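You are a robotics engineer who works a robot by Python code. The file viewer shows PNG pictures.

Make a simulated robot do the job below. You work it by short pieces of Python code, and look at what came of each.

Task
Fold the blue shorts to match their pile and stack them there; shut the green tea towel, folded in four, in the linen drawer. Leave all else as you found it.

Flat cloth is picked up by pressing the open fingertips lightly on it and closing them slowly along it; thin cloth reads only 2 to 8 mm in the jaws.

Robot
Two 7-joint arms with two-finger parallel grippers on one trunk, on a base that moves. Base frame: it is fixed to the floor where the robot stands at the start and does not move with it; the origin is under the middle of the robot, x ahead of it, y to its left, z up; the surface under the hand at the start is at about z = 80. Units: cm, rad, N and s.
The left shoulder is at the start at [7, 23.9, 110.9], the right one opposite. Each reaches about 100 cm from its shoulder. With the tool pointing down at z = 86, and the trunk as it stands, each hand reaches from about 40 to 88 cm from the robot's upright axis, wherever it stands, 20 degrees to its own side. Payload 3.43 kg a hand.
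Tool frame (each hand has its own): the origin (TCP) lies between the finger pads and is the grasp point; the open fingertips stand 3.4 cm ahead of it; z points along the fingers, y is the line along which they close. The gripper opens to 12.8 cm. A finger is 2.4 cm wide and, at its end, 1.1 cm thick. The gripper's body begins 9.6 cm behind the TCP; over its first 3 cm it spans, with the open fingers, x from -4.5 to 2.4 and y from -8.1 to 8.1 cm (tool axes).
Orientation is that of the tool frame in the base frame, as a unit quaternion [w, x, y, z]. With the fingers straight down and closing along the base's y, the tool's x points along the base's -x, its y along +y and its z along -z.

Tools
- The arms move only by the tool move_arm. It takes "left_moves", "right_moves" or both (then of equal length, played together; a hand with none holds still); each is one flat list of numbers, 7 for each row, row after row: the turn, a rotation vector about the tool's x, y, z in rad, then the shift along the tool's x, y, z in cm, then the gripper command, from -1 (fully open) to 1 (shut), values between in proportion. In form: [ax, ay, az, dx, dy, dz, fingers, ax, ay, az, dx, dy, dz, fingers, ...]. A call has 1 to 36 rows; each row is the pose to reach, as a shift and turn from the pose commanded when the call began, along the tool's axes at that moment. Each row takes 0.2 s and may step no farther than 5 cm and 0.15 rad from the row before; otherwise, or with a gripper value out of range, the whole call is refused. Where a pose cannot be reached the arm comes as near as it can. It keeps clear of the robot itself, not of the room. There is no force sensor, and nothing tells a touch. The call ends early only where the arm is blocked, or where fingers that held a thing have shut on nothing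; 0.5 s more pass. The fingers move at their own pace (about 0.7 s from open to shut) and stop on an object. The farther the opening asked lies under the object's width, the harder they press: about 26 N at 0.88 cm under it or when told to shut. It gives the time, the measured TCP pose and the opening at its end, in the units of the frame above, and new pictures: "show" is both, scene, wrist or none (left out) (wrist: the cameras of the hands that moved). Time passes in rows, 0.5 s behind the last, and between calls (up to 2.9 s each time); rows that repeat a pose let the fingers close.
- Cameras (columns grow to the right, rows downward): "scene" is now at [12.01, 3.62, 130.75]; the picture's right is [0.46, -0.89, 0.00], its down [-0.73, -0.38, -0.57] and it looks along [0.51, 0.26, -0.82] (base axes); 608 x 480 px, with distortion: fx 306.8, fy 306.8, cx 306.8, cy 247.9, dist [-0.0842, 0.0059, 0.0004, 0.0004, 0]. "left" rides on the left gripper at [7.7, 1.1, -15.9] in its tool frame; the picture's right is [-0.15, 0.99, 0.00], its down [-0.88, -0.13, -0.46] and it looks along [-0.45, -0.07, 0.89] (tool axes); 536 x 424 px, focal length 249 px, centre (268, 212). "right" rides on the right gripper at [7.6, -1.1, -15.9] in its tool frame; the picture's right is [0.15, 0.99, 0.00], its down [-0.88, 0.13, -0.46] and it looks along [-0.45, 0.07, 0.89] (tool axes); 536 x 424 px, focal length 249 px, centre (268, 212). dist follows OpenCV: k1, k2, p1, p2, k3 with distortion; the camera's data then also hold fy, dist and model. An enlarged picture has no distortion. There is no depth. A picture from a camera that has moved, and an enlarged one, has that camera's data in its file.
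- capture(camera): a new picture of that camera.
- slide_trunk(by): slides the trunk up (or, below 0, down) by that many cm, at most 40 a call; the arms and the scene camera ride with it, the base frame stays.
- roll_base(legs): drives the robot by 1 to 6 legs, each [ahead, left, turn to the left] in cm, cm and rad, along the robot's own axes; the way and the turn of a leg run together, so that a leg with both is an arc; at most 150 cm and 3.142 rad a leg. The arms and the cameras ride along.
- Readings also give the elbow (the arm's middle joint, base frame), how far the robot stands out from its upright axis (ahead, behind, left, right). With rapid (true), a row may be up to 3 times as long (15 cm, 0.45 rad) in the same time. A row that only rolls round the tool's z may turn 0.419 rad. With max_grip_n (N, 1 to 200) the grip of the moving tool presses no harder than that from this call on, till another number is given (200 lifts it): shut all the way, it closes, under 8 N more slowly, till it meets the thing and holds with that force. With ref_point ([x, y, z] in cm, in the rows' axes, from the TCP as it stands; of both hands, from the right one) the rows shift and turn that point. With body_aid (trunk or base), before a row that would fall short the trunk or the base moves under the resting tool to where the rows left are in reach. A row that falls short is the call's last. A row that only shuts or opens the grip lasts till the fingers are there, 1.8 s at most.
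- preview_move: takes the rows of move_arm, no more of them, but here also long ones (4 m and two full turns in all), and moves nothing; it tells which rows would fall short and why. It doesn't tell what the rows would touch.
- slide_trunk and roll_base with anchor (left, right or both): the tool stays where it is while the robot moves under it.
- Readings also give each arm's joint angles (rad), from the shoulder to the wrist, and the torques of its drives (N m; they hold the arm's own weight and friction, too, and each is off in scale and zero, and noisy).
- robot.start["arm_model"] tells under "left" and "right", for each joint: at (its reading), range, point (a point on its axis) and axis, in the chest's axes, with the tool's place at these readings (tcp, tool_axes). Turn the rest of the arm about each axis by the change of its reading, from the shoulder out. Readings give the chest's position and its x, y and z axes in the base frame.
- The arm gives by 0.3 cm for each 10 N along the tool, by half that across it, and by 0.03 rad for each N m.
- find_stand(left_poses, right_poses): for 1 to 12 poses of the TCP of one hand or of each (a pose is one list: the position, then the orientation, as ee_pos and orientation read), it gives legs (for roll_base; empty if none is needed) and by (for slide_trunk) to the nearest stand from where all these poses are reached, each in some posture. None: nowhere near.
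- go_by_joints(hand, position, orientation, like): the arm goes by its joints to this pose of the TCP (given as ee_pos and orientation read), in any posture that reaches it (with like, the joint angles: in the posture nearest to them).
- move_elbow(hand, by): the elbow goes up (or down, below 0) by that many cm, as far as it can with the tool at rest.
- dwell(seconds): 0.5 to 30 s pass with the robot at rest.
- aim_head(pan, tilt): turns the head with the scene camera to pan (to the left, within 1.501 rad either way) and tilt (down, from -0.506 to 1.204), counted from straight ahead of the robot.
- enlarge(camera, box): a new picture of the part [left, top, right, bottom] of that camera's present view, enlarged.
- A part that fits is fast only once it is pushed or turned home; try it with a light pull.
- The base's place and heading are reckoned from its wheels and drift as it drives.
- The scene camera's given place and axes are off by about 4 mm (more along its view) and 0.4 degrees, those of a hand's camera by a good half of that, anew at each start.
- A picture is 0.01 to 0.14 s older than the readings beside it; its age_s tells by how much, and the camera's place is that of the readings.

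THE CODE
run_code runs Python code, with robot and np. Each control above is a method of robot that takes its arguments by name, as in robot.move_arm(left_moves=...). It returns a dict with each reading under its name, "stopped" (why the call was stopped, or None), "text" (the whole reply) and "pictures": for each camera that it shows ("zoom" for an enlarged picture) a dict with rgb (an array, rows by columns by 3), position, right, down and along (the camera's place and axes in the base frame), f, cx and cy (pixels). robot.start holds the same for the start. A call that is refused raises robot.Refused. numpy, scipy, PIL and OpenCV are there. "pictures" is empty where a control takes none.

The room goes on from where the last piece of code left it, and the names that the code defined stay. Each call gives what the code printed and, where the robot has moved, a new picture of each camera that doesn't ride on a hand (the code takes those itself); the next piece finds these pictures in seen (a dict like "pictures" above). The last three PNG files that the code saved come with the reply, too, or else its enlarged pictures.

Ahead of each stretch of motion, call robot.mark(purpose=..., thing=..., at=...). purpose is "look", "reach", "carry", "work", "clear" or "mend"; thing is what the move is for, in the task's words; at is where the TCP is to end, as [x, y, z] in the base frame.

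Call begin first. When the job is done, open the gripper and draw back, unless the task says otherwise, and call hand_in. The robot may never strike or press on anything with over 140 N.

Request:
begin()

```text
The code runs in /workdir/runs/start0.
clock: 0.0
left_ee_pos: [45.56, 44.12, 96.63]
left_orientation: [-0.001, 0.0, 1.0, -0.001]
left_grip_width: 12.82
left_joint angles: [1.091, 1.246, -0.686, 2.112, 1.66, -2.009, 0.819]
left_joint torques: [11.56, 6.55, 11.41, 1.52, 0.02, 0.03, 0.14]
left_elbow: [22.1, 63.9, 105.9]
right_ee_pos: [68.33, 5.18, 99.7]
right_orientation: [0.0, 0.001, 1.0, -0.001]
right_grip_width: 12.82
right_joint angles: [1.709, 0.047, -1.438, 1.115, -1.51, 1.752, -2.056]
right_joint torques: [30.6, 1.89, 8.9, 1.68, -0.13, -0.03, 0.18]
right_elbow: [49.5, -22.7, 117.2]
trunk travel left (down, up): [-58.9, 35.1]
robot x, y, heading: [0.31, 0.02, -0.003]
stands out: [74.0, 30.0, 72.0, 30.0]
chest position: [0.45, 0.23, 110.88]
chest axes: [[1.0, 0.0, -0.004], [0.0, 1.0, -0.002], [0.004, 0.002, 1.0]]
head pan, tilt: [0.476, 0.956]
at 0 s; pictures: scene
```

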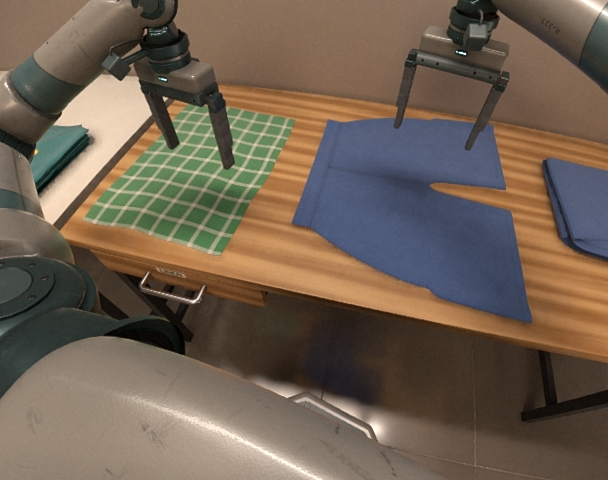

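```python
from PIL import Image
import cv2, json
print(robot.start.keys())
print(robot.start['text'] if 'text' in robot.start else '')
print(robot.start['arm_model'])
for c in ['scene','left','right']:
    r=robot.capture(camera=c)
    p=r['pictures'][c]
    print(c,{k:v for k,v in p.items() if k!='rgb'})
    Image.fromarray(p['rgb']).resize((p['rgb'].shape[1]*2,p['rgb'].shape[0]*2),Image.LANCZOS).save(f'{c}.png')
```

```text
dict_keys(['stopped', 'text', 'clock', 'left_ee_pos', 'left_orientation', 'left_grip_width', 'left_joint angles', 'left_joint torques', 'left_elbow', 'right_ee_pos', 'right_orientation', 'right_grip_width', 'right_joint angles', 'right_joint torques', 'right_elbow', 'trunk travel left (down, up)', 'robot x, y, heading', 'stands out', 'chest position', 'chest axes', 'head pan, tilt', 'pictures', 'arm_model'])
clock: 0.0
left_ee_pos: [45.56, 44.12, 96.63]
left_orientation: [-0.001, 0.0, 1.0, -0.001]
left_grip_width: 12.82
left_joint angles: [1.091, 1.246, -0.686, 2.112, 1.66, -2.009, 0.819]
left_joint torques: [11.56, 6.55, 11.41, 1.52, 0.02, 0.03, 0.14]
left_elbow: [22.1, 63.9, 105.9]
right_ee_pos: [68.33, 5.18, 99.7]
right_orientation: [0.0, 0.001, 1.0, -0.001]
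right_grip_width: 12.82
right_joint angles: [1.709, 0.047, -1.438, 1.115, -1.51, 1.752, -2.056]
right_joint torques: [30.6, 1.89, 8.9, 1.68, -0.13, -0.03, 0.18]
right_elbow: [49.5, -22.7, 117.2]
trunk travel left (down, up): [-58.9, 35.1]
robot x, y, heading: [0.31, 0.02, -0.003]
stands out: [74.0, 30.0, 72.0, 30.0]
chest position: [0.45, 0.23, 110.88]
chest axes: [[1.0, 0.0, -0.004], [0.0, 1.0, -0.002], [0.004, 0.002, 1.0]]
head pan, tilt: [0.476, 0.956]
{'left': {'at': [1.09066, 1.24547, -0.68679, 2.1122, 1.66033, -2.00975, 0.81873], 'range': [[-1.15192, 2.96706], [-0.40143, 2.56563], [-2.56563, 2.56563], [0.03491, 2.51327], [-2.86234, 2.86234], [-2.00713, 2.00713], [-3.00197, 3.00197]], 'point': [[6.55, 16.1, 0.1], [6.55, 23.72, 0.11], [10.2, 35.9, -1.75], [21.62, 63.66, -4.74], [30.53, 58.83, 0.15], [44.61, 43.65, 9.93], [44.65, 43.67, 4.43]], 'axis': [[0.0, -1.0, -0.002], [0.4583, -0.0018, 0.8888], [-0.2841, -0.9478, 0.1446], [0.3607, -0.2454, -0.8998], [-0.6149, 0.6629, -0.4272], [-0.7308, -0.6826, -0.0073], [-0.0071, -0.0032, 1.0]], 'slides': [False, False, False, False, False, False, False], 'tcp': [44.78, 43.73, -13.67], 'tool_axes': [[-1.0, 0.0008, -0.0071], [0.0008, 1.0, 0.0032], [0.0071, 0.0032, -1.0]]}, 'right': {'at': [1.70868, 0.04677, -1.43867, 1.11527, -1.51006, 1.75283, -2.0567], 'range': [[-1.15192, 2.96706], [-0.40143, 2.56563], [-2.56563, 2.56563], [0.03491, 2.51327], [-2.86234, 2.86234], [-2.00713, 2.00713], [-3.00197, 3.00197]], 'point': [[6.55, -16.56, 0.03], [6.55, -24.17, 0.01], [19.26, -24.77, 1.83], [49.0, -22.95, 6.51], [56.81, -15.16, 8.74], [67.33, 4.71, 13.02], [67.37, 4.73, 7.52]], 'axis': [[0.0, -1.0, -0.002], [0.1414, 0.002, -0.99], [0.9889, -0.047, 0.1411], [-0.1463, -0.1337, 0.9802], [0.4594, 0.8683, 0.187], [-0.8834, 0.4687, -0.006],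 [0.0081, 0.0025, -1.0]], 'slides': [False, False, False, False, False, False, False], 'tcp': [67.52, 4.77, -10.58], 'tool_axes': [[-1.0, 0.0019, -0.0081], [0.0019, 1.0, 0.0025], [0.0081, 0.0025, -1.0]]}}
scene {'position': array([ 12.01,   3.62, 130.75]), 'right': array([ 0.4582, -0.8889,  0.    ]), 'down': array([-0.7287, -0.3756, -0.5726]), 'along': array([ 0.509 ,  0.2624, -0.8198]), 'f': 306.8, 'cx': 306.8, 'cy': 247.9, 'fy': 306.8, 'dist': array([-0.0842,  0.0059,  0.0004,  0.0004,  0.    ]), 'model': 'radial', 'age_s': 0.024}
left {'position': array([ 37.98,  45.3 , 112.51]), 'right': array([ 0.146 ,  0.9893, -0.001 ]), 'down': array([ 0.8806, -0.1295,  0.456 ]), 'along': array([ 0.4509, -0.0674, -0.89  ]), 'f': 249.1, 'cx': 268.0, 'cy': 212.0, 'age_s': 0.048}
right {'position': array([ 60.71,   4.13, 115.62]), 'right': array([-0.1456,  0.9893, -0.002 ]), 'down': array([0.8801, 0.1305, 0.4565]), 'along': array([ 0.4519,  0.0647, -0.8897]), 'f': 249.1, 'cx': 268.0, 'cy': 212.0, 'age_s': 0.041}
at 0 s; pictures: scene.png, left.png, right.png
```

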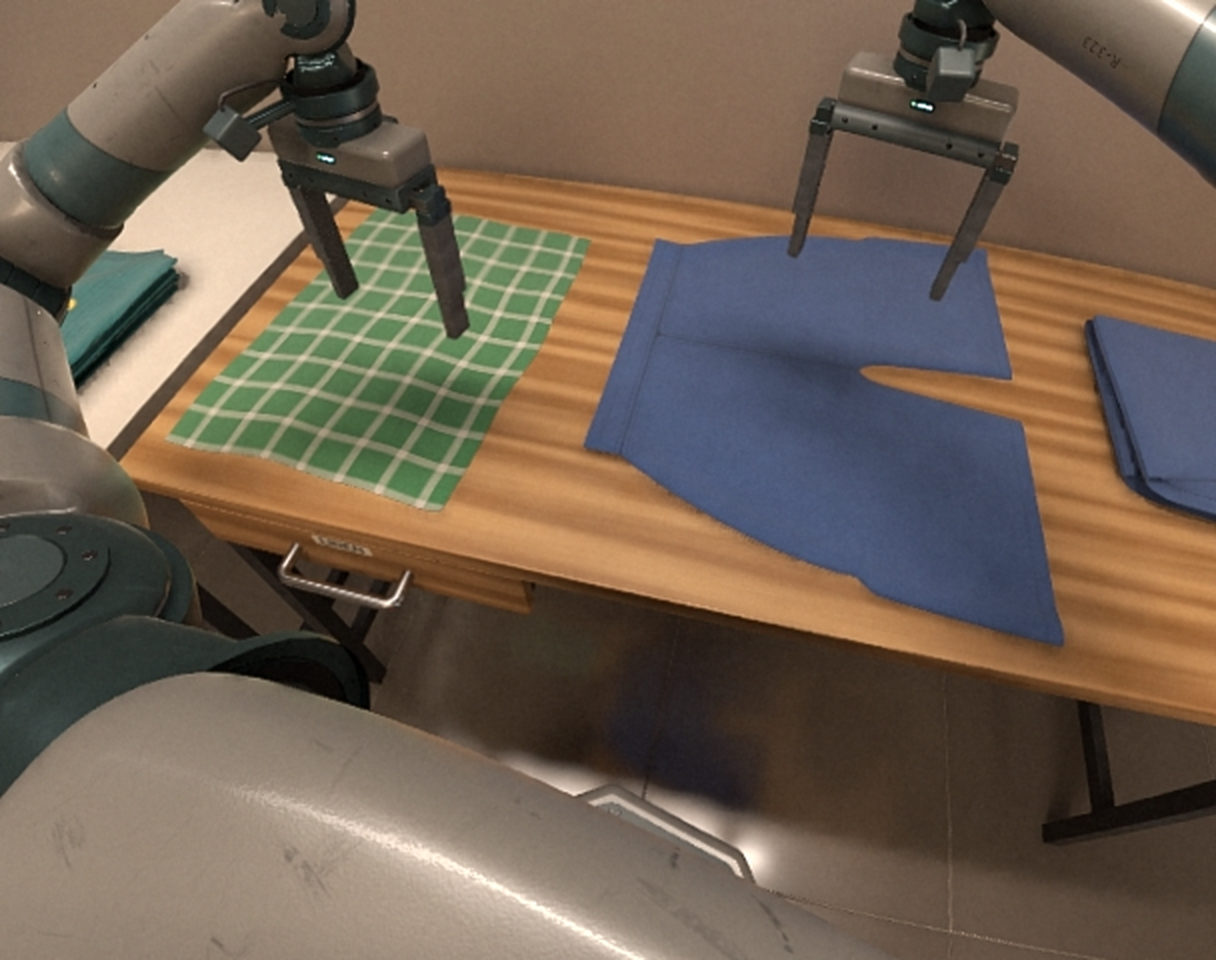

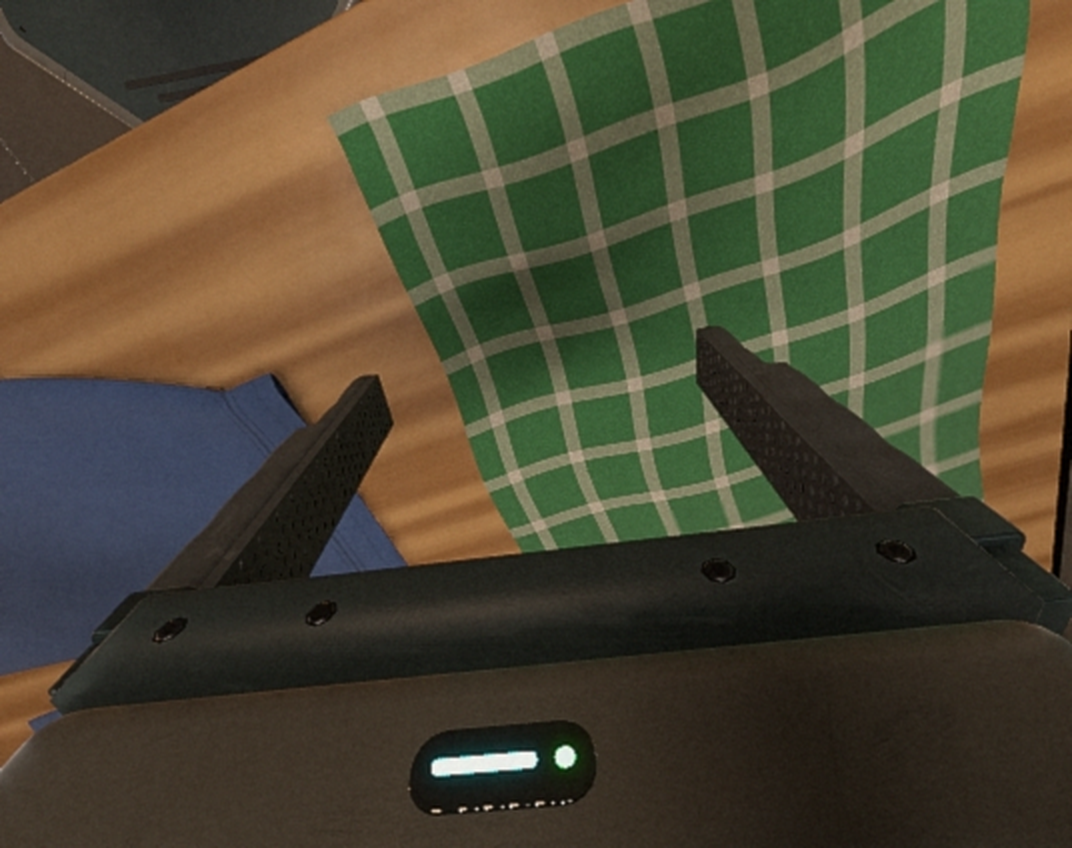

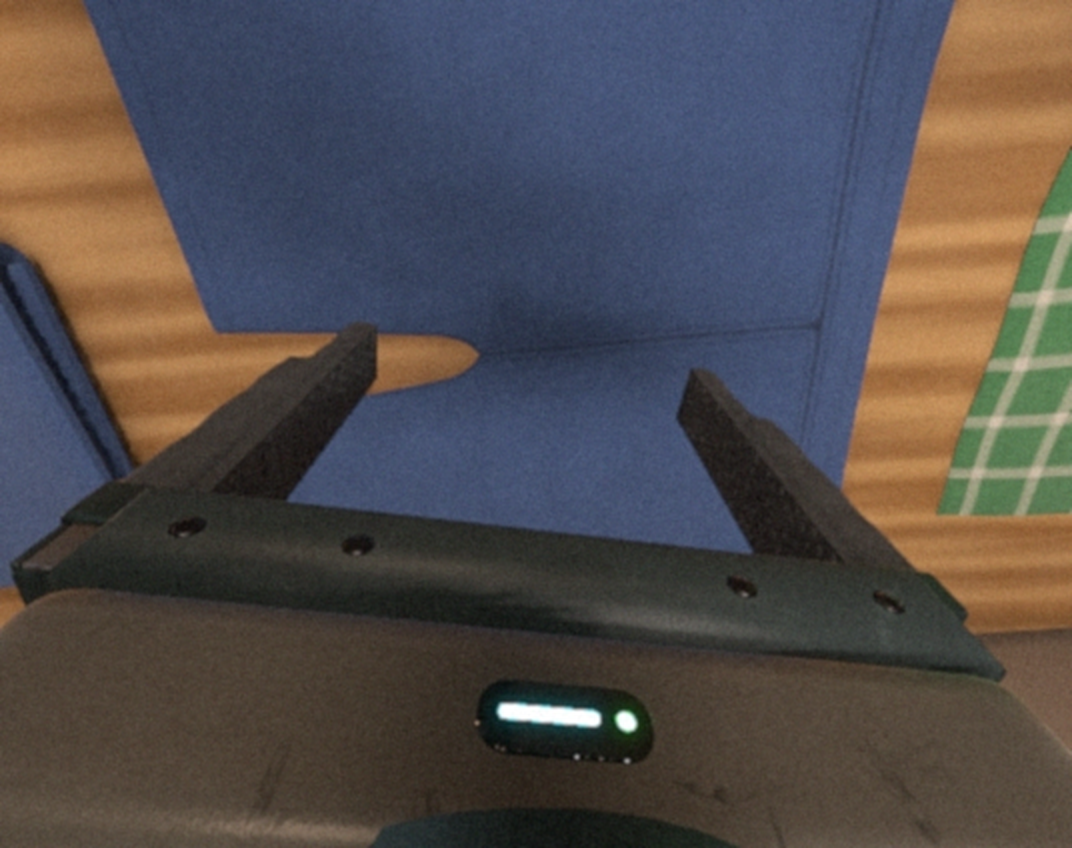

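```python
from scipy.spatial.transform import Rotation as R
def ray(p,u,v):
    if 'dist' in p and p['dist'] is not None:
        K=np.array([[p['f'],0,p['cx']],[0,p.get('fy',p['f']),p['cy']],[0,0,1.]])
        n=cv2.undistortPointsIter(np.array([[[u,v]]],float),K,np.array(p['dist'],float),None,None,(3,100,1e-9))[0,0]
    else:
        n=[(u-p['cx'])/p['f'],(v-p['cy'])/p['f']]
    d=np.array(p['along'])+n[0]*np.array(p['right'])+n[1]*np.array(p['down'])
    return np.array(p['position']),d/np.linalg.norm(d)
def onz(p,u,v,z=80):
    o,d=ray(p,u,v); return o+d*(z-o[2])/d[2]
def proj(p,X):
    X=np.asarray(X,float); d=X-np.array(p['position'])
    zz=d@np.array(p['along'])
    x=d@np.array(p['right'])/zz; y=d@np.array(p['down'])/zz
    if 'dist' in p and p['dist'] is not None:
        k1,k2,p1,p2,k3=p['dist']; r2=x*x+y*y; s=1+k1*r2+k2*r2**2+k3*r2**3
        x,y=x*s+2*p1*x*y+p2*(r2+2*x*x), y*s+p1*(r2+2*y*y)+2*p2*x*y
    return np.stack([p['cx']+p['f']*x,p['cy']+p.get('fy',p['f'])*y],-1)
def tri(obs):
    A=np.zeros((3,3));b=np.zeros(3)
    rs=[ray(*o) for o in obs]
    for o,d in rs:
        M=np.eye(3)-np.outer(d,d);A+=M;b+=M@o
    X=np.linalg.solve(A,b)
    return X,[round(float(np.linalg.norm(np.cross(X-o,d))),2) for o,d in rs]
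def ortho(p,x0,x1,y0,y1,z=80,s=10,grid=10,name=None):
    xs=x1-(np.arange(int((x1-x0)*s))+.5)/s; ys=y1-(np.arange(int((y1-y0)*s))+.5)/s
    X,Y=np.meshgrid(xs,ys,indexing='ij')
    P=np.stack([X,Y,np.full_like(X,z)],-1)
    uv=proj(p,P).astype(np.float32)
    d=P-np.array(p['position']); zz=d@np.array(p['along'])
    bad=(zz<1)|(np.linalg.norm(d,axis=-1)/np.maximum(zz,1e-3)>2.0)
    im=cv2.remap(np.ascontiguousarray(p['rgb']),uv[...,0],uv[...,1],cv2.INTER_CUBIC); im[bad]=0
    if grid:
        ov=im.copy()
        for x in range(int(np.ceil(x0/grid))*grid,int(x1)+1,grid):
            r=int((x1-x)*s); cv2.line(ov,(0,r),(im.shape[1],r),(255,255,255),1)
        for y in range(int(np.ceil(y0/grid))*grid,int(y1)+1,grid):
            c=int((y1-y)*s); cv2.line(ov,(c,0),(c,im.shape[0]),(255,255,255),1)
        im=cv2.addWeighted(im,.75,ov,.25,0)
        for x in range(int(np.ceil(x0/grid))*grid,int(x1)+1,grid):
            cv2.putText(im,str(x),(2,int((x1-x)*s)-2),0,.45,(255,255,0),1)
        for y in range(int(np.ceil(y0/grid))*grid,int(y1)+1,grid):
            cv2.putText(im,str(y),(int((y1-y)*s)+2,14),0,.45,(255,255,0),1)
    if name: Image.fromarray(im).save(name)
    return im
def cap(c): return robot.capture(camera=c)['pictures'][c]
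def save(p,name,k=2):
    Image.fromarray(p['rgb']).resize((int(p['rgb'].shape[1]*k),int(p['rgb'].shape[0]*k)),Image.LANCZOS).save(name)
def zoom(c,box,name=None):
    p=robot.enlarge(camera=c,box=box)['pictures']['zoom']
    if name: Image.fromarray(p['rgb']).save(name)
    return p
S0=cap('scene');L0=cap('left');R0=cap('right')
Zd=zoom('scene',[110,230,270,330],'zd.png')
print(Zd['rgb'].shape,{k:v for k,v in Zd.items() if k!='rgb'})
ortho(S0,20,110,-50,90,name='o0.png',s=8)
Z0=zoom('scene',[70,85,310,275]);Z1=zoom('scene',[280,100,560,335])
robot.mark(purpose='look',thing='pile of shorts',at=[68.33,5.18,99.7])
r=robot.aim_head(pan=-0.35,tilt=0.85)
S1=r['pictures']['scene']
save(S1,'s1.png')
```

```text
(480, 608, 3) {'position': array([ 12.01,   3.62, 130.75]), 'right': array([ 0.4582, -0.8889,  0.    ]), 'down': array([-0.7287, -0.3756, -0.5726]), 'along': array([ 0.509 ,  0.2624, -0.8198]), 'f': 1104.4, 'cx': 740.6, 'cy': 119.2, 'age_s': 0.024}
at 2 s; pictures: scene, zd.png, o0.png, s1.png
```

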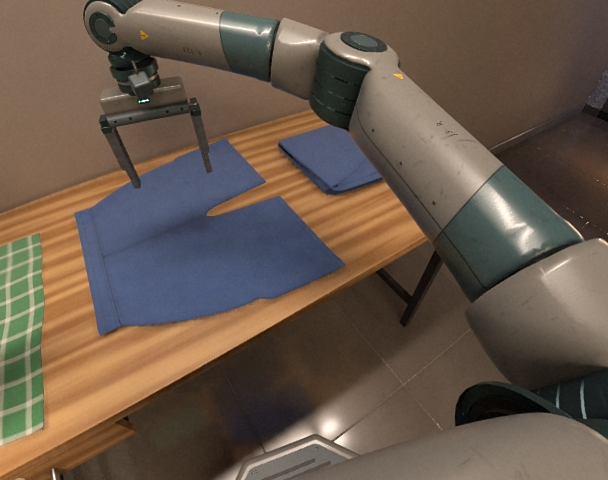

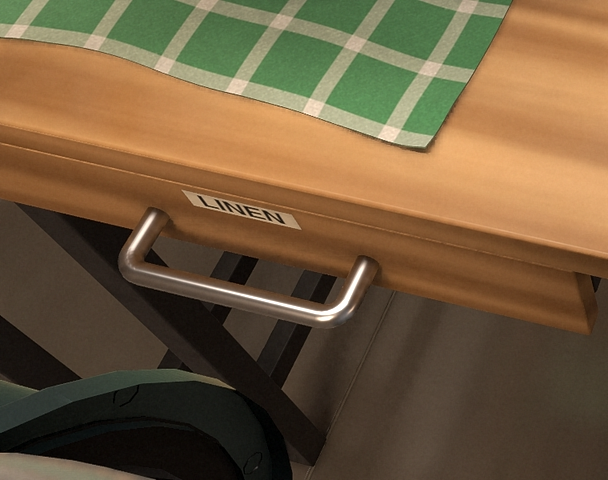

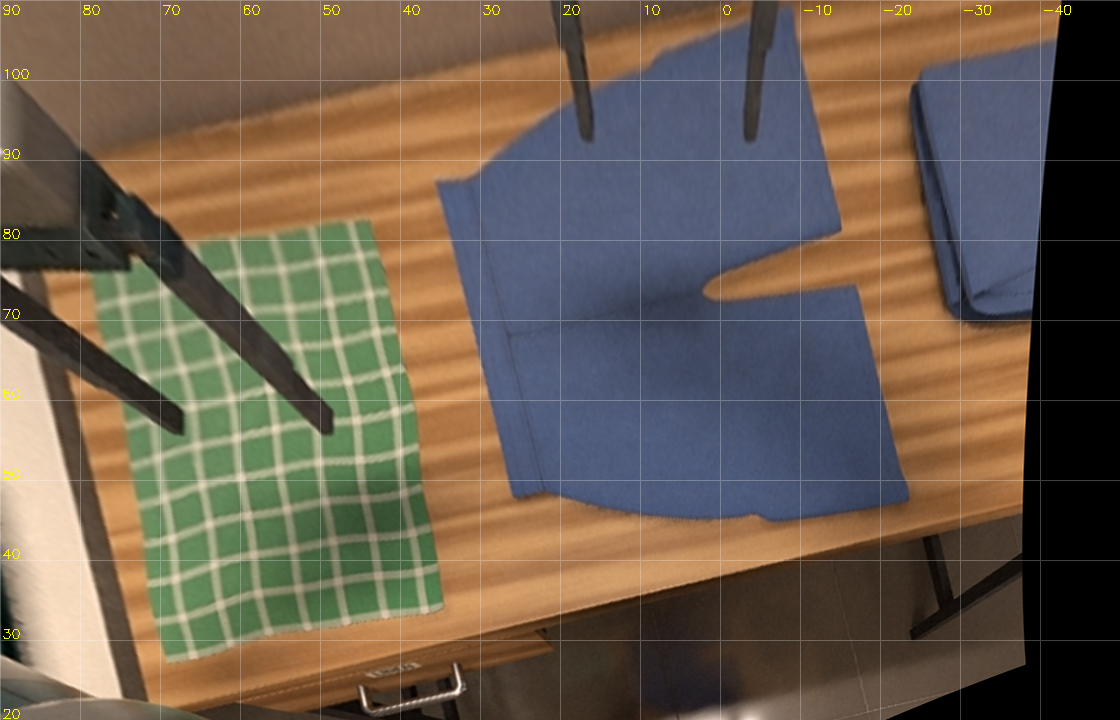

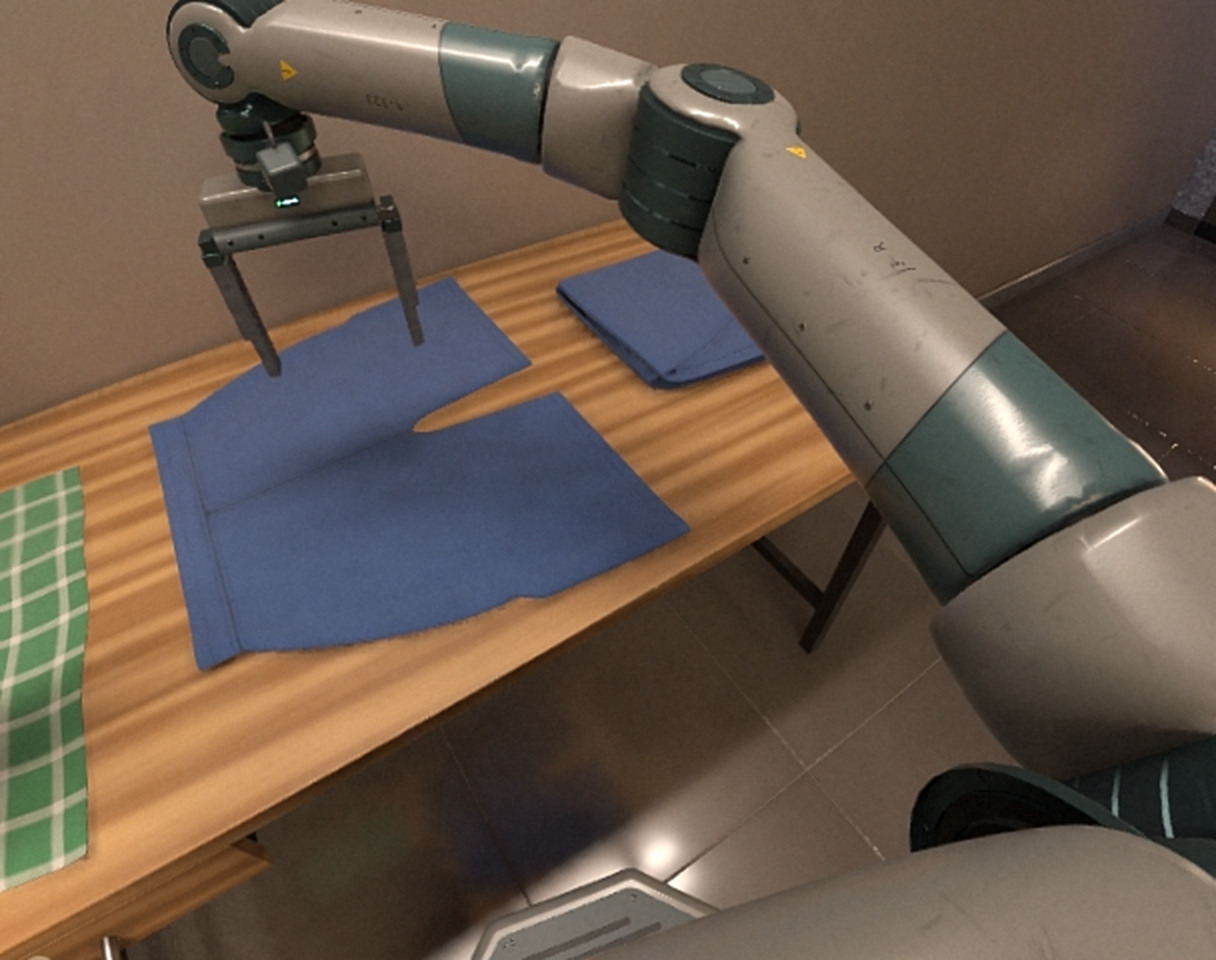

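```python
Zp=zoom('scene',[270,110,400,210],'zp.png')
Zp2=zoom('scene',[300,150,390,205],'zp2.png')
ortho(Zp,55,120,-70,-10,z=82,s=14,name='o1.png')
print({k:v for k,v in S1.items() if k!='rgb'})
```

```text
{'position': array([ 12.94,  -2.44, 131.56]), 'right': array([-0.3434, -0.9392,  0.0033]), 'down': array([-0.7088,  0.2568, -0.657 ]), 'along': array([ 0.6162, -0.2279, -0.7539]), 'f': 306.8, 'cx': 306.8, 'cy': 247.9, 'fy': 306.8, 'dist': array([-0.0842,  0.0059,  0.0004,  0.0004,  0.    ]), 'model': 'radial', 'age_s': 0.034}
at 2 s; pictures: zp.png, zp2.png, o1.png
```

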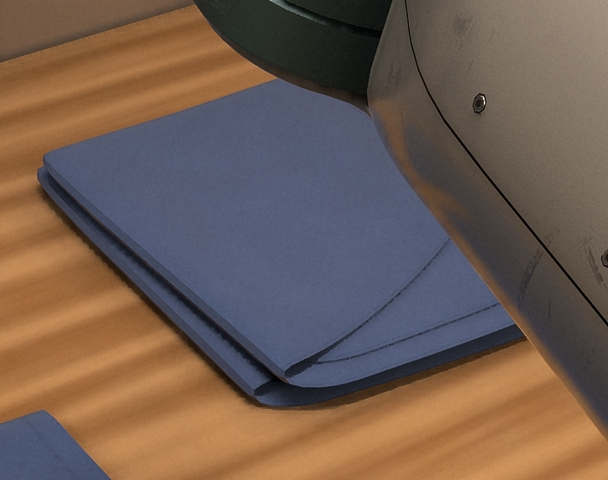

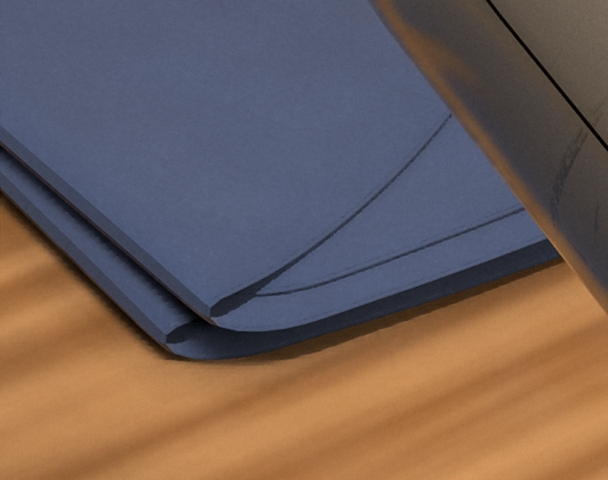

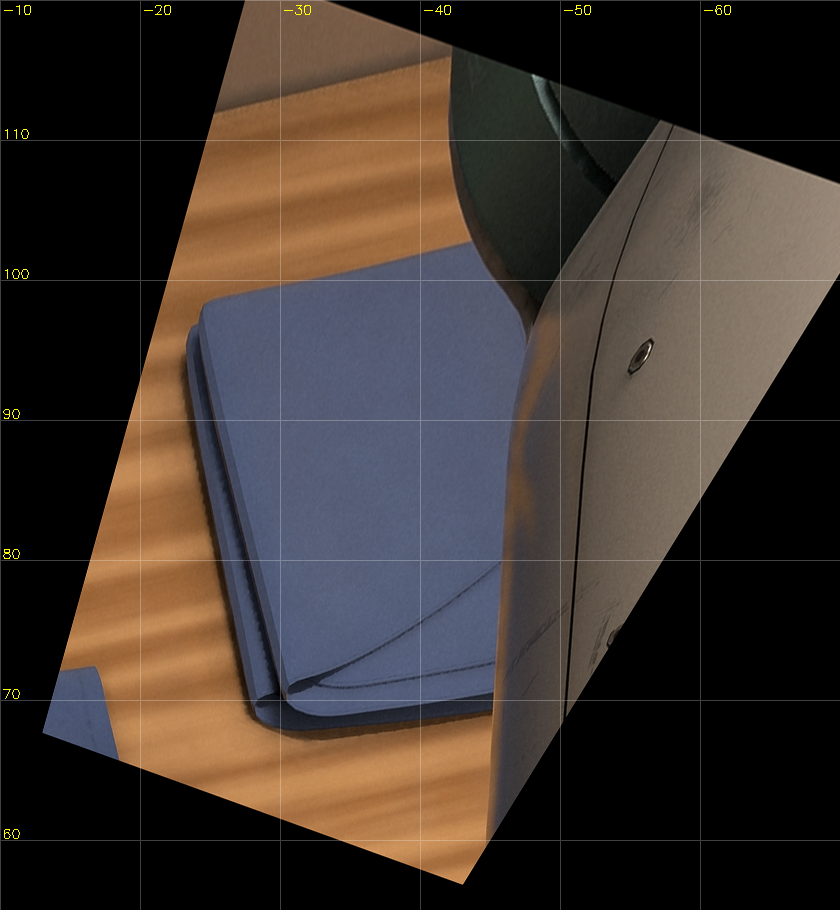

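```python
# correspondences (2x pictures)
print('crotch',tri([(S0,861/2,372/2),(R0,479/2,355/2),(S1,413/2,428/2)]))
print('hem in near',tri([(S0,1022/2,422/2),(R0,216/2,331/2),(S1,559/2,392/2)]))
print('seam/waist',tri([(S0,659/2,334/2),(R0,820/2,325/2),(S1,209/2,513/2)]))
print('towel NR',tri([(S0,440/2,510/2),(L0,330/2,118/2),(S1,87/2,855/2)]))
print('waist near',tri([(S0,585/2,446/2),(L0,272/2,374/2),(S1,201/2,669/2)]))
print('towel FR',tri([(S0,590/2,239/2),(R0,939/2,514/2),(S1,79/2,467/2)]))
a=ortho(R0,40,115,-35,55,z=80,s=10,name='o0.png')
a=ortho(L0,20,80,10,90,z=80,s=10,name='o1.png')
a=ortho(S1,30,120,-70,50,z=80,s=10,name='o2.png')
```

```text
crotch (array([73.69557185,  1.68282338, 79.96893684]), [0.31, 0.05, 0.31])
hem in near (array([ 74.62237816, -17.48141262,  79.88094138]), [0.24, 0.2, 0.04])
seam/waist (array([67.70357283, 25.76528713, 80.36285215]), [0.22, 0.03, 0.24])
towel NR (array([33.91113627, 34.2478683 , 80.05745714]), [0.19, 0.11, 0.23])
waist near (array([47.85121929, 25.32451763, 80.2127029 ]), [0.18, 0.02, 0.19])
towel FR (array([82.65084916, 43.62083687, 79.79208169]), [0.32, 0.1, 0.26])
at 2 s; pictures: o0.png, o1.png, o2.png
```

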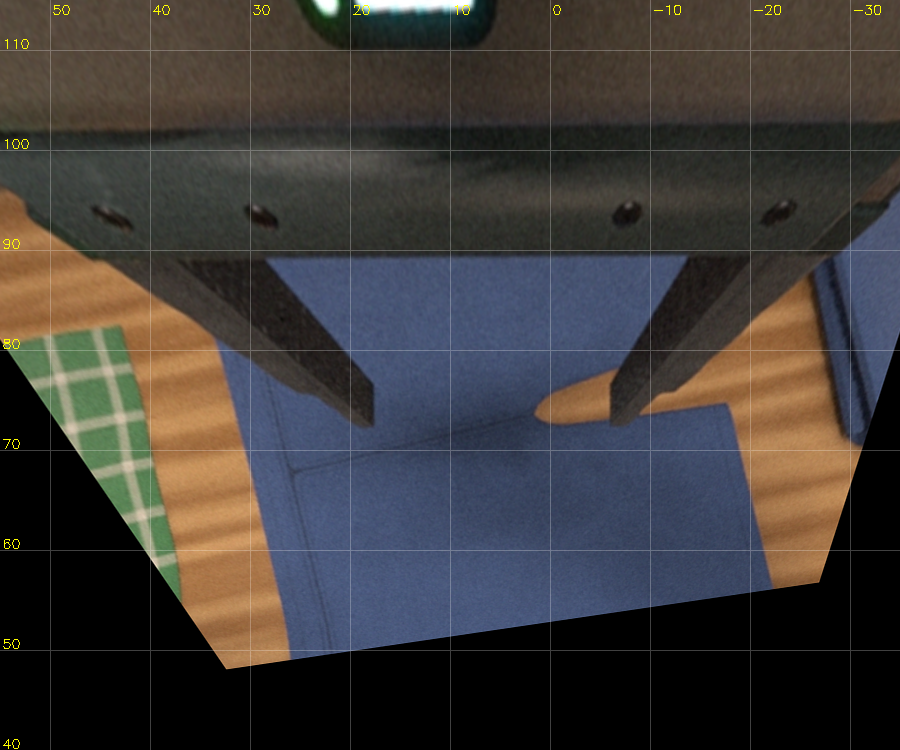

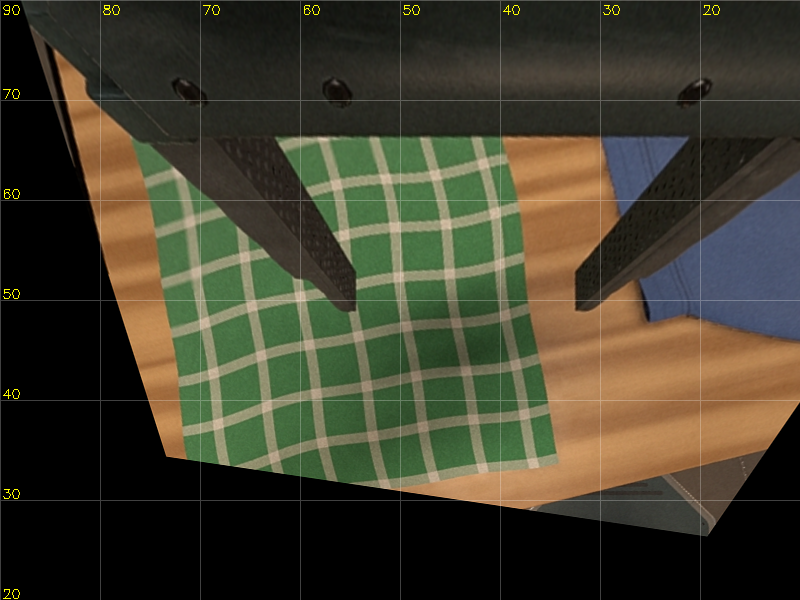

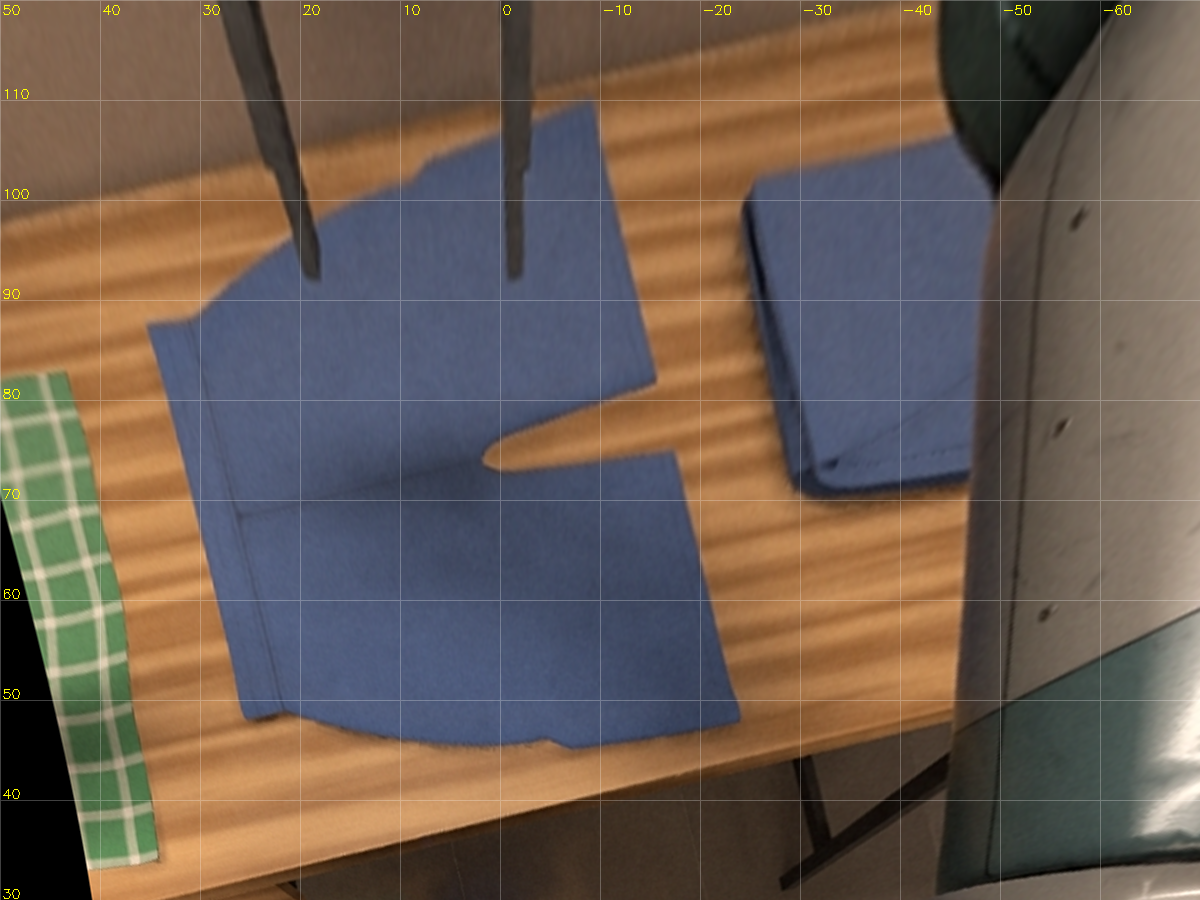

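```python
from scipy.optimize import least_squares
AM=robot.start['arm_model']
def fk(h,q,full=False):
    m=AM[h];Rm=np.eye(3);t=np.zeros(3);pts=[]
    for i in range(7):
        a=np.array(m['axis'][i]);a=a/np.linalg.norm(a);p=np.array(m['point'][i])
        pts.append(Rm@p+t)
        Ri=cv2.Rodrigues(a*(q[i]-m['at'][i]))[0]
        t=Rm@(p-Ri@p)+t;Rm=Rm@Ri
    P=Rm@np.array(m['tcp'])+t;T=Rm@np.array(m['tool_axes']).T
    return (P,T,pts) if full else (P,T)
def ik(h,P,T,q0,w=0.3,margin=0.03):
    rg=np.array(AM[h]['range']);lo=rg[:,0]+margin;hi=rg[:,1]-margin
    q0=np.clip(q0,lo+1e-4,hi-1e-4)
    def f(q):
        p,t=fk(h,q)
        return np.r_[p-P,30*R.from_matrix(t@T.T).as_rotvec(),w*(q-q0)]
    s=least_squares(f,q0,bounds=(lo,hi),max_nfev=60)
    e=f(s.x);return s.x,np.linalg.norm(e[:3]),np.linalg.norm(e[3:6])/30
A=np.radians(13.0)
U=np.array([np.cos(A),np.sin(A),0]);V=np.array([-np.sin(A),np.cos(A),0]);Zv=np.array([0,0,1.])
def W(u,v,z): return u*U+v*V+z*Zv
def uv(P): return np.array([P[0]*U[0]+P[1]*U[1],P[0]*V[0]+P[1]*V[1],P[2] if len(P)>2 else 0])
DOWN=np.diag([-1.,1,-1])
def Rz(a): return R.from_rotvec([0,0,a]).as_matrix()
def ori(yaw=0,tilt=0,roll=0):
    # yaw (deg) from table frame; tilt>0: fingers point towards the tool's -x side (away from robot at yaw 0); roll about tool x
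    return Rz(A+np.radians(yaw))@DOWN@R.from_rotvec([0,-np.radians(tilt),0]).as_matrix()@R.from_rotvec([np.radians(roll),0,0]).as_matrix()
print(ori(0,20)[:,2])
def chest(su,sv,hd,dz=0):
    return W(su,sv,110.88+dz),Rz(A+np.radians(hd))
def test(h,stand,poses,q0):
    c,C=chest(*stand);q=np.array(q0);out=[]
    for P,T in poses:
        q,e,er=ik(h,C.T@(P-c),C.T@T,q)
        el=uv(C@fk(h,q,True)[2][3]+c)
        out.append((q,e,er,el))
    return out
def show(out):
    for q,e,er,el in out: print(np.round(q,2),round(e,2),round(er,3),np.round(el))
ql=robot.start['left_joint angles'];qr=robot.start['right_joint angles']
for stand in [(13,-10,0,0),(13,-10,10,0),(14,-10,12,0),(14,-10,12,-4)]:
    print(stand)
    for tl in [10,20,30]:
        T=ori(0,tl);z=T[:,2]
        show(test('right',stand,[(W(103,-29,80)-3.4*z,T)],qr))
        show(test('left',stand,[(W(91.5,10,80)-3.4*z,T)],ql))
for nm,px in [('legL',(385/2,680/2)),('legR',(1045/2,840/2))]: print(nm,uv(onz(S0,*px,0)))
for px in [(617/2,785/2),(750/2,855/2),(580/2,797/2)]: print(onz(S0,*px,25))
print([uv(onz(S0,*px,80)).round(1) for px in [(60,231),(300,291),(606,351),(224,85),(500,123),(606,143)]])
```

```text
[ 0.33325419  0.07693779 -0.93969262]
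(13, -10, 0, 0)
[ 1.51  0.01 -1.54  0.18 -1.64  1.31 -2.97] 1.44 0.036 [ 62. -31. 108.]
[ 1.28  0.41 -1.1   1.17  1.08 -1.64  0.65] 0.01 0.0 [ 59.  28. 101.]
[ 1.49  0.22 -1.57  0.66 -1.76  1.19 -2.67] 0.01 0.0 [ 62. -40. 108.]
[ 1.2   0.49 -1.08  1.4   0.95 -1.56  0.76] 0.01 0.0 [57. 31. 99.]
[ 1.47  0.36 -1.6   0.99 -1.96  1.06 -2.4 ] 0.0 0.0 [ 61. -46. 107.]
[ 1.12  0.54 -1.06  1.57  0.79 -1.48  0.85] 0.0 0.0 [55. 33. 96.]
(13, -10, 10, 0)
[ 1.5   0.4  -1.54  0.62 -1.68  1.36 -2.73] 0.01 0.0 [ 66. -39. 108.]
[ 1.35  0.13 -1.17  0.91  1.08 -1.57  0.52] 0.01 0.0 [ 56.  24. 103.]
[ 1.48  0.56 -1.56  1.   -1.82  1.22 -2.48] 0.0 0.0 [ 64. -46. 108.]
[ 1.27  0.23 -1.16  1.18  0.96 -1.49  0.66] 0.01 0.0 [ 54.  29. 100.]
[ 1.46  0.66 -1.58  1.23 -2.02  1.11 -2.27] 0.0 0.0 [ 63. -50. 107.]
[ 1.2   0.31 -1.14  1.39  0.79 -1.42  0.77] 0.01 0.0 [52. 31. 97.]
(14, -10, 12, 0)
[ 1.5   0.52 -1.54  0.8  -1.7   1.37 -2.64] 0.0 0.0 [ 67. -42. 108.]
[ 1.35  0.1  -1.18  0.92  1.08 -1.57  0.53] 0.01 0.0 [ 56.  25. 103.]
[ 1.48  0.65 -1.56  1.11 -1.84  1.24 -2.42] 0.0 0.0 [ 66. -47. 108.]
[ 1.28  0.2  -1.17  1.19  0.95 -1.5   0.67] 0.01 0.0 [ 55.  29. 100.]
[ 1.45  0.73 -1.57  1.32 -2.05  1.13 -2.22] 0.0 0.0 [ 64. -51. 107.]
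[ 1.2   0.27 -1.15  1.39  0.79 -1.42  0.77] 0.01 0.0 [53. 31. 97.]
(14, -10, 12, -4)
[ 1.55  0.52 -1.53  0.81 -1.69  1.43 -2.64] 0.0 0.0 [ 67. -42. 106.]
[ 1.4   0.1  -1.16  0.93  1.11 -1.62  0.54] 0.01 0.0 [ 57.  25. 101.]
[ 1.53  0.65 -1.55  1.12 -1.82  1.29 -2.43] 0.0 0.0 [ 66. -48. 106.]
[ 1.33  0.2  -1.15  1.2   0.99 -1.55  0.67] 0.01 0.0 [55. 29. 98.]
[ 1.5   0.74 -1.56  1.34 -2.01  1.19 -2.24] 0.0 0.0 [ 64. -51. 105.]
[ 1.25  0.27 -1.14  1.41  0.83 -1.47  0.77] 0.01 0.0 [53. 32. 95.]
legL [41.16318597 59.66003439  0.        ]
legR [ 41.83118926 -79.41086328   0.        ]
[27.6211378  11.06716397 25.        ]
[ 27.69496658 -11.73426595  25.        ]
[23.30002255 15.46535979 25.        ]
[array([37.8, 64.2, 80. ]), array([37.2,  8.4, 80. ]), array([ 38.3, -47.4,  80. ]), array([105. ,  53.2,  80. ]), array([106.1, -35.8,  80. ]), array([107.3, -69.3,  80. ])]
at 2 s; pictures: none, as the robot has not moved
```

```python
print('wall',[uv(onz(S1,*px,0)).round(1) for px in [(987/2,308/2),(1168/2,226/2)]])
ST={'last':r}
def qR(q): return R.from_quat([q[1],q[2],q[3],q[0]]).as_matrix()
def Rq(T):
    q=R.from_matrix(T).as_quat();return [float(q[3]),float(q[0]),float(q[1]),float(q[2])]
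def meas(h): 
    r=ST['last'];return np.array(r[h+'_ee_pos'],float),qR(r[h+'_orientation'])
CMD={};G={'left':-1.,'right':-1.}
def sync(hs=('left','right')):
    for h in hs: CMD[h]=meas(h)
def gap(w): return float(np.clip(1-2*w/12.8,-1,1))
def tip(h):
    P,T=meas(h);return uv(P+3.4*T[:,2])
def status():
    r=ST['last']
    print('t',r['clock'],'stopped',r['stopped'])
    for h in ('left','right'):
        P,T=meas(h)
        print(h,'tip uvz',tip(h).round(2),'dev',uv(P-CMD[h][0]).round(2),round(float(np.linalg.norm(R.from_matrix(T@CMD[h][1].T).as_rotvec())),3),'w',r[h+'_grip_width'],'q',np.round(r[h+'_joint angles'],2),'el',uv(np.array(r[h+'_elbow'])).round())
    x,y,hd=r['robot x, y, heading'];print('base',uv(np.array([x,y,0])).round(1),round(np.degrees(hd-A),1),'chest z',r['chest position'][2])
def leg_to(su,sv,hd):
    x,y,h0=ST['last']['robot x, y, heading'];th=A+np.radians(hd)-h0
    d=W(su,sv,0)-np.array([x,y,0]);d=Rz(-(h0+th/2))@d
    if abs(th)>1e-4: d=d*(th/2)/np.sin(th/2)
    return [float(d[0]),float(d[1]),float(th)]
def roll(su,sv,hd,**k):
    r=robot.roll_base(legs=[leg_to(su,sv,hd)],**k);ST['last']=r;sync();status();return r
sync()
c,C=chest(13.5,-10,10)
robot.mark(purpose='reach',thing='blue shorts',at=(c+C@np.array([68,5,-11.2])).round(1).tolist())
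r=roll(13.5,-10,10)
print(r['text'])
S2=r['pictures']['scene']
def orthoT(p,u0,u1,v0,v1,z=80,s=10,grid=10,name=None):
    q=dict(p)
    for k in ('position','right','down','along'): q[k]=Rz(-A)@np.array(p[k])
    return ortho(q,u0,u1,v0,v1,z,s,grid,name)
save(S2,'s.png')
a=orthoT(S2,30,115,-85,35,name='o0.png')
```

```text
wall [array([ 110.4, -253.5,    0. ]), array([ 107.4, -430.8,    0. ])]
t 3.8 stopped None
left tip uvz [49.89 41.95 93.24] dev [0. 0. 0.] 0.0 w 12.82 q [ 1.09  1.25 -0.69  2.11  1.66 -2.01  0.82] el [ 23.  57. 106.]
right tip uvz [78.99  7.44 96.31] dev [0. 0. 0.] 0.0 w 12.82 q [ 1.71  0.04 -1.44  1.11 -1.51  1.75 -2.06] el [ 65. -23. 117.]
base [12.7 -9.6  0. ] 9.8 chest z 110.89
clock: 3.8
left_ee_pos: [39.18, 52.11, 96.64]
left_orientation: [-0.001, -0.197, 0.98, -0.001]
left_grip_width: 12.82
left_joint angles: [1.089, 1.246, -0.686, 2.112, 1.662, -2.009, 0.817]
left_joint torques: [11.06, 6.5, 11.44, 1.64, -0.01, 0.1, 0.12]
left_elbow: [9.9, 61.2, 105.9]
right_ee_pos: [75.29, 25.03, 99.71]
right_orientation: [0.0, -0.197, 0.98, -0.002]
right_grip_width: 12.82
right_joint angles: [1.709, 0.045, -1.438, 1.114, -1.51, 1.754, -2.058]
right_joint torques: [30.48, 1.48, 7.33, 0.33, -0.13, -0.18, 0.04]
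right_elbow: [68.7, -7.9, 117.3]
trunk travel left (down, up): [-58.9, 35.1]
robot x, y, heading: [14.48, -6.46, 0.398]
stands out: [74.0, 30.0, 72.0, 30.0]
chest position: [14.63, -5.85, 110.89]
chest axes: [[0.9219, 0.3874, -0.0038], [-0.3874, 0.9219, -0.0021], [0.0027, 0.0034, 1.0]]
head pan, tilt: [-0.351, 0.85]
at 4 s; pictures: scene, s.png, o0.png
```

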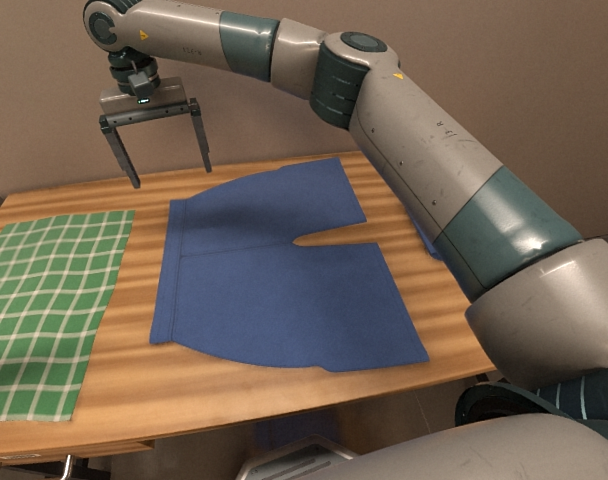

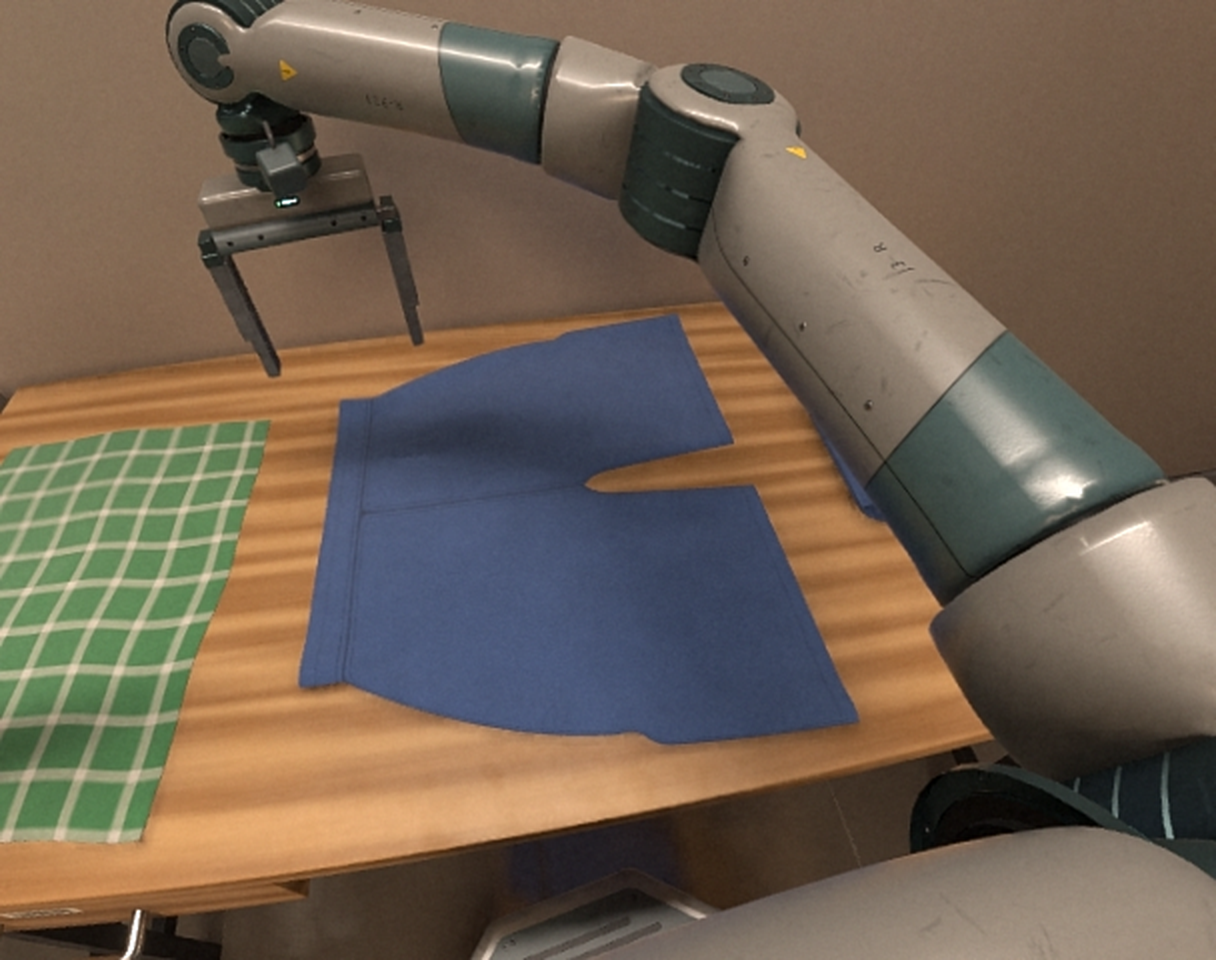

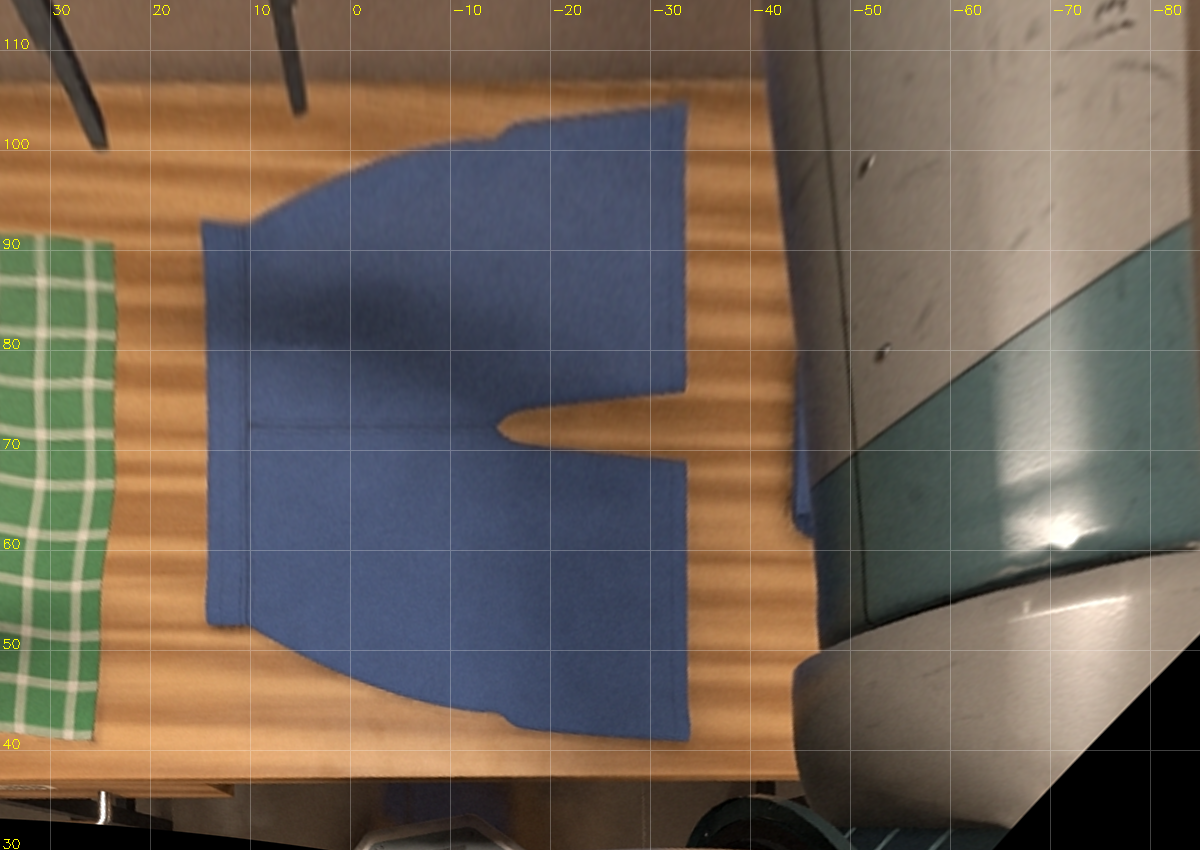

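```python
from scipy.interpolate import PchipInterpolator, CubicSpline
from scipy.spatial.transform import Slerp
def wp(u,v,z,T,w=None): return (W(u,v,z)-3.4*T[:,2],T,w)   # fingertip waypoint
def dense(h,wps,knots=None,N=400):
    Ps=[CMD[h][0]]+[w[0] for w in wps];Ts=[CMD[h][1]]+[w[1] for w in wps]
    gs=[G[h]]
    for w in wps: gs.append(gs[-1] if w[2] is None else gap(w[2]))
    tp=np.array([uv(P+3.4*T[:,2]) for P,T in zip(Ps,Ts)])
    if knots is None:
        d=[max(np.linalg.norm(tp[i+1]-tp[i]),25*np.linalg.norm(R.from_matrix(Ts[i+1]@Ts[i].T).as_rotvec()),1e-3)**.75 for i in range(len(wps))]
        knots=np.r_[0,np.cumsum(d)]
    knots=np.array(knots,float)/knots[-1]
    fp=PchipInterpolator(knots,tp);sl=Slerp(knots,R.from_matrix(np.array(Ts)))
    def f(s):
        s=float(np.clip(s,0,1));T=sl(s).as_matrix()
        return W(*fp(s))-3.4*T[:,2],T,float(np.interp(s,knots,gs))
    return f
def plan(paths,step=3.5,rstep=0.12,knots=None,n=None,ease=True):
    fs={h:dense(h,w,knots) for h,w in paths.items()}
    ss=np.linspace(0,1,301);cost=np.zeros(300)
    for h,f in fs.items():
        pp=[f(s) for s in ss]
        c=np.array([max(np.linalg.norm(pp[i+1][0]-pp[i][0])/step,np.linalg.norm(R.from_matrix(pp[i+1][1]@pp[i][1].T).as_rotvec())/rstep) for i in range(300)])
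        cost=np.maximum(cost,c)
    cum=np.r_[0,np.cumsum(cost+1e-6)]
    if n is None: n=max(1,int(np.ceil(cum[-1]+(1.6 if ease and cum[-1]>2 else 0))))
    wts=np.ones(n)
    if ease and n>=5: wts[[0,-1]]=.4;wts[[1,-2]]=.8
    tt=np.cumsum(wts)/wts.sum()*cum[-1]
    return {h:[f(np.interp(t,cum,ss)) for t in tt] for h,f in fs.items()}
def rows(h,seq):
    P0,T0=CMD[h];o=[]
    for P,T,g in seq: o+=list(R.from_matrix(T0.T@T).as_rotvec())+list(T0.T@(P-P0))+[g]
    return [float(x) for x in o]
def prev(seqs):
    r=robot.preview_move(**{h+'_moves':rows(h,s) for h,s in seqs.items()});print(len(list(seqs.values())[0]),'rows;',r['text']);return r
def go(seqs,**k):
    r=robot.move_arm(**{h+'_moves':rows(h,s) for h,s in seqs.items()},**k);ST['last']=r
    for h,s in seqs.items(): CMD[h]=(s[-1][0],s[-1][1]);G[h]=s[-1][2]
    status()
    if r['stopped']: print(r['text'])
    return r
def mark(purpose,thing,seq): robot.mark(purpose=purpose,thing=thing,at=[round(float(x),1) for x in seq[-1][0]])
T1=ori(0,14)
sq=plan({'left':[wp(80,17,91,T1,6),wp(90.6,10.9,83,T1,5)],'right':[wp(95,-22,91,T1,6),wp(102.4,-29.7,83,T1,5)]},step=4.2)
prev(sq)
```

```text
15 rows; every row is in reach
at 4 s; pictures: scene
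```

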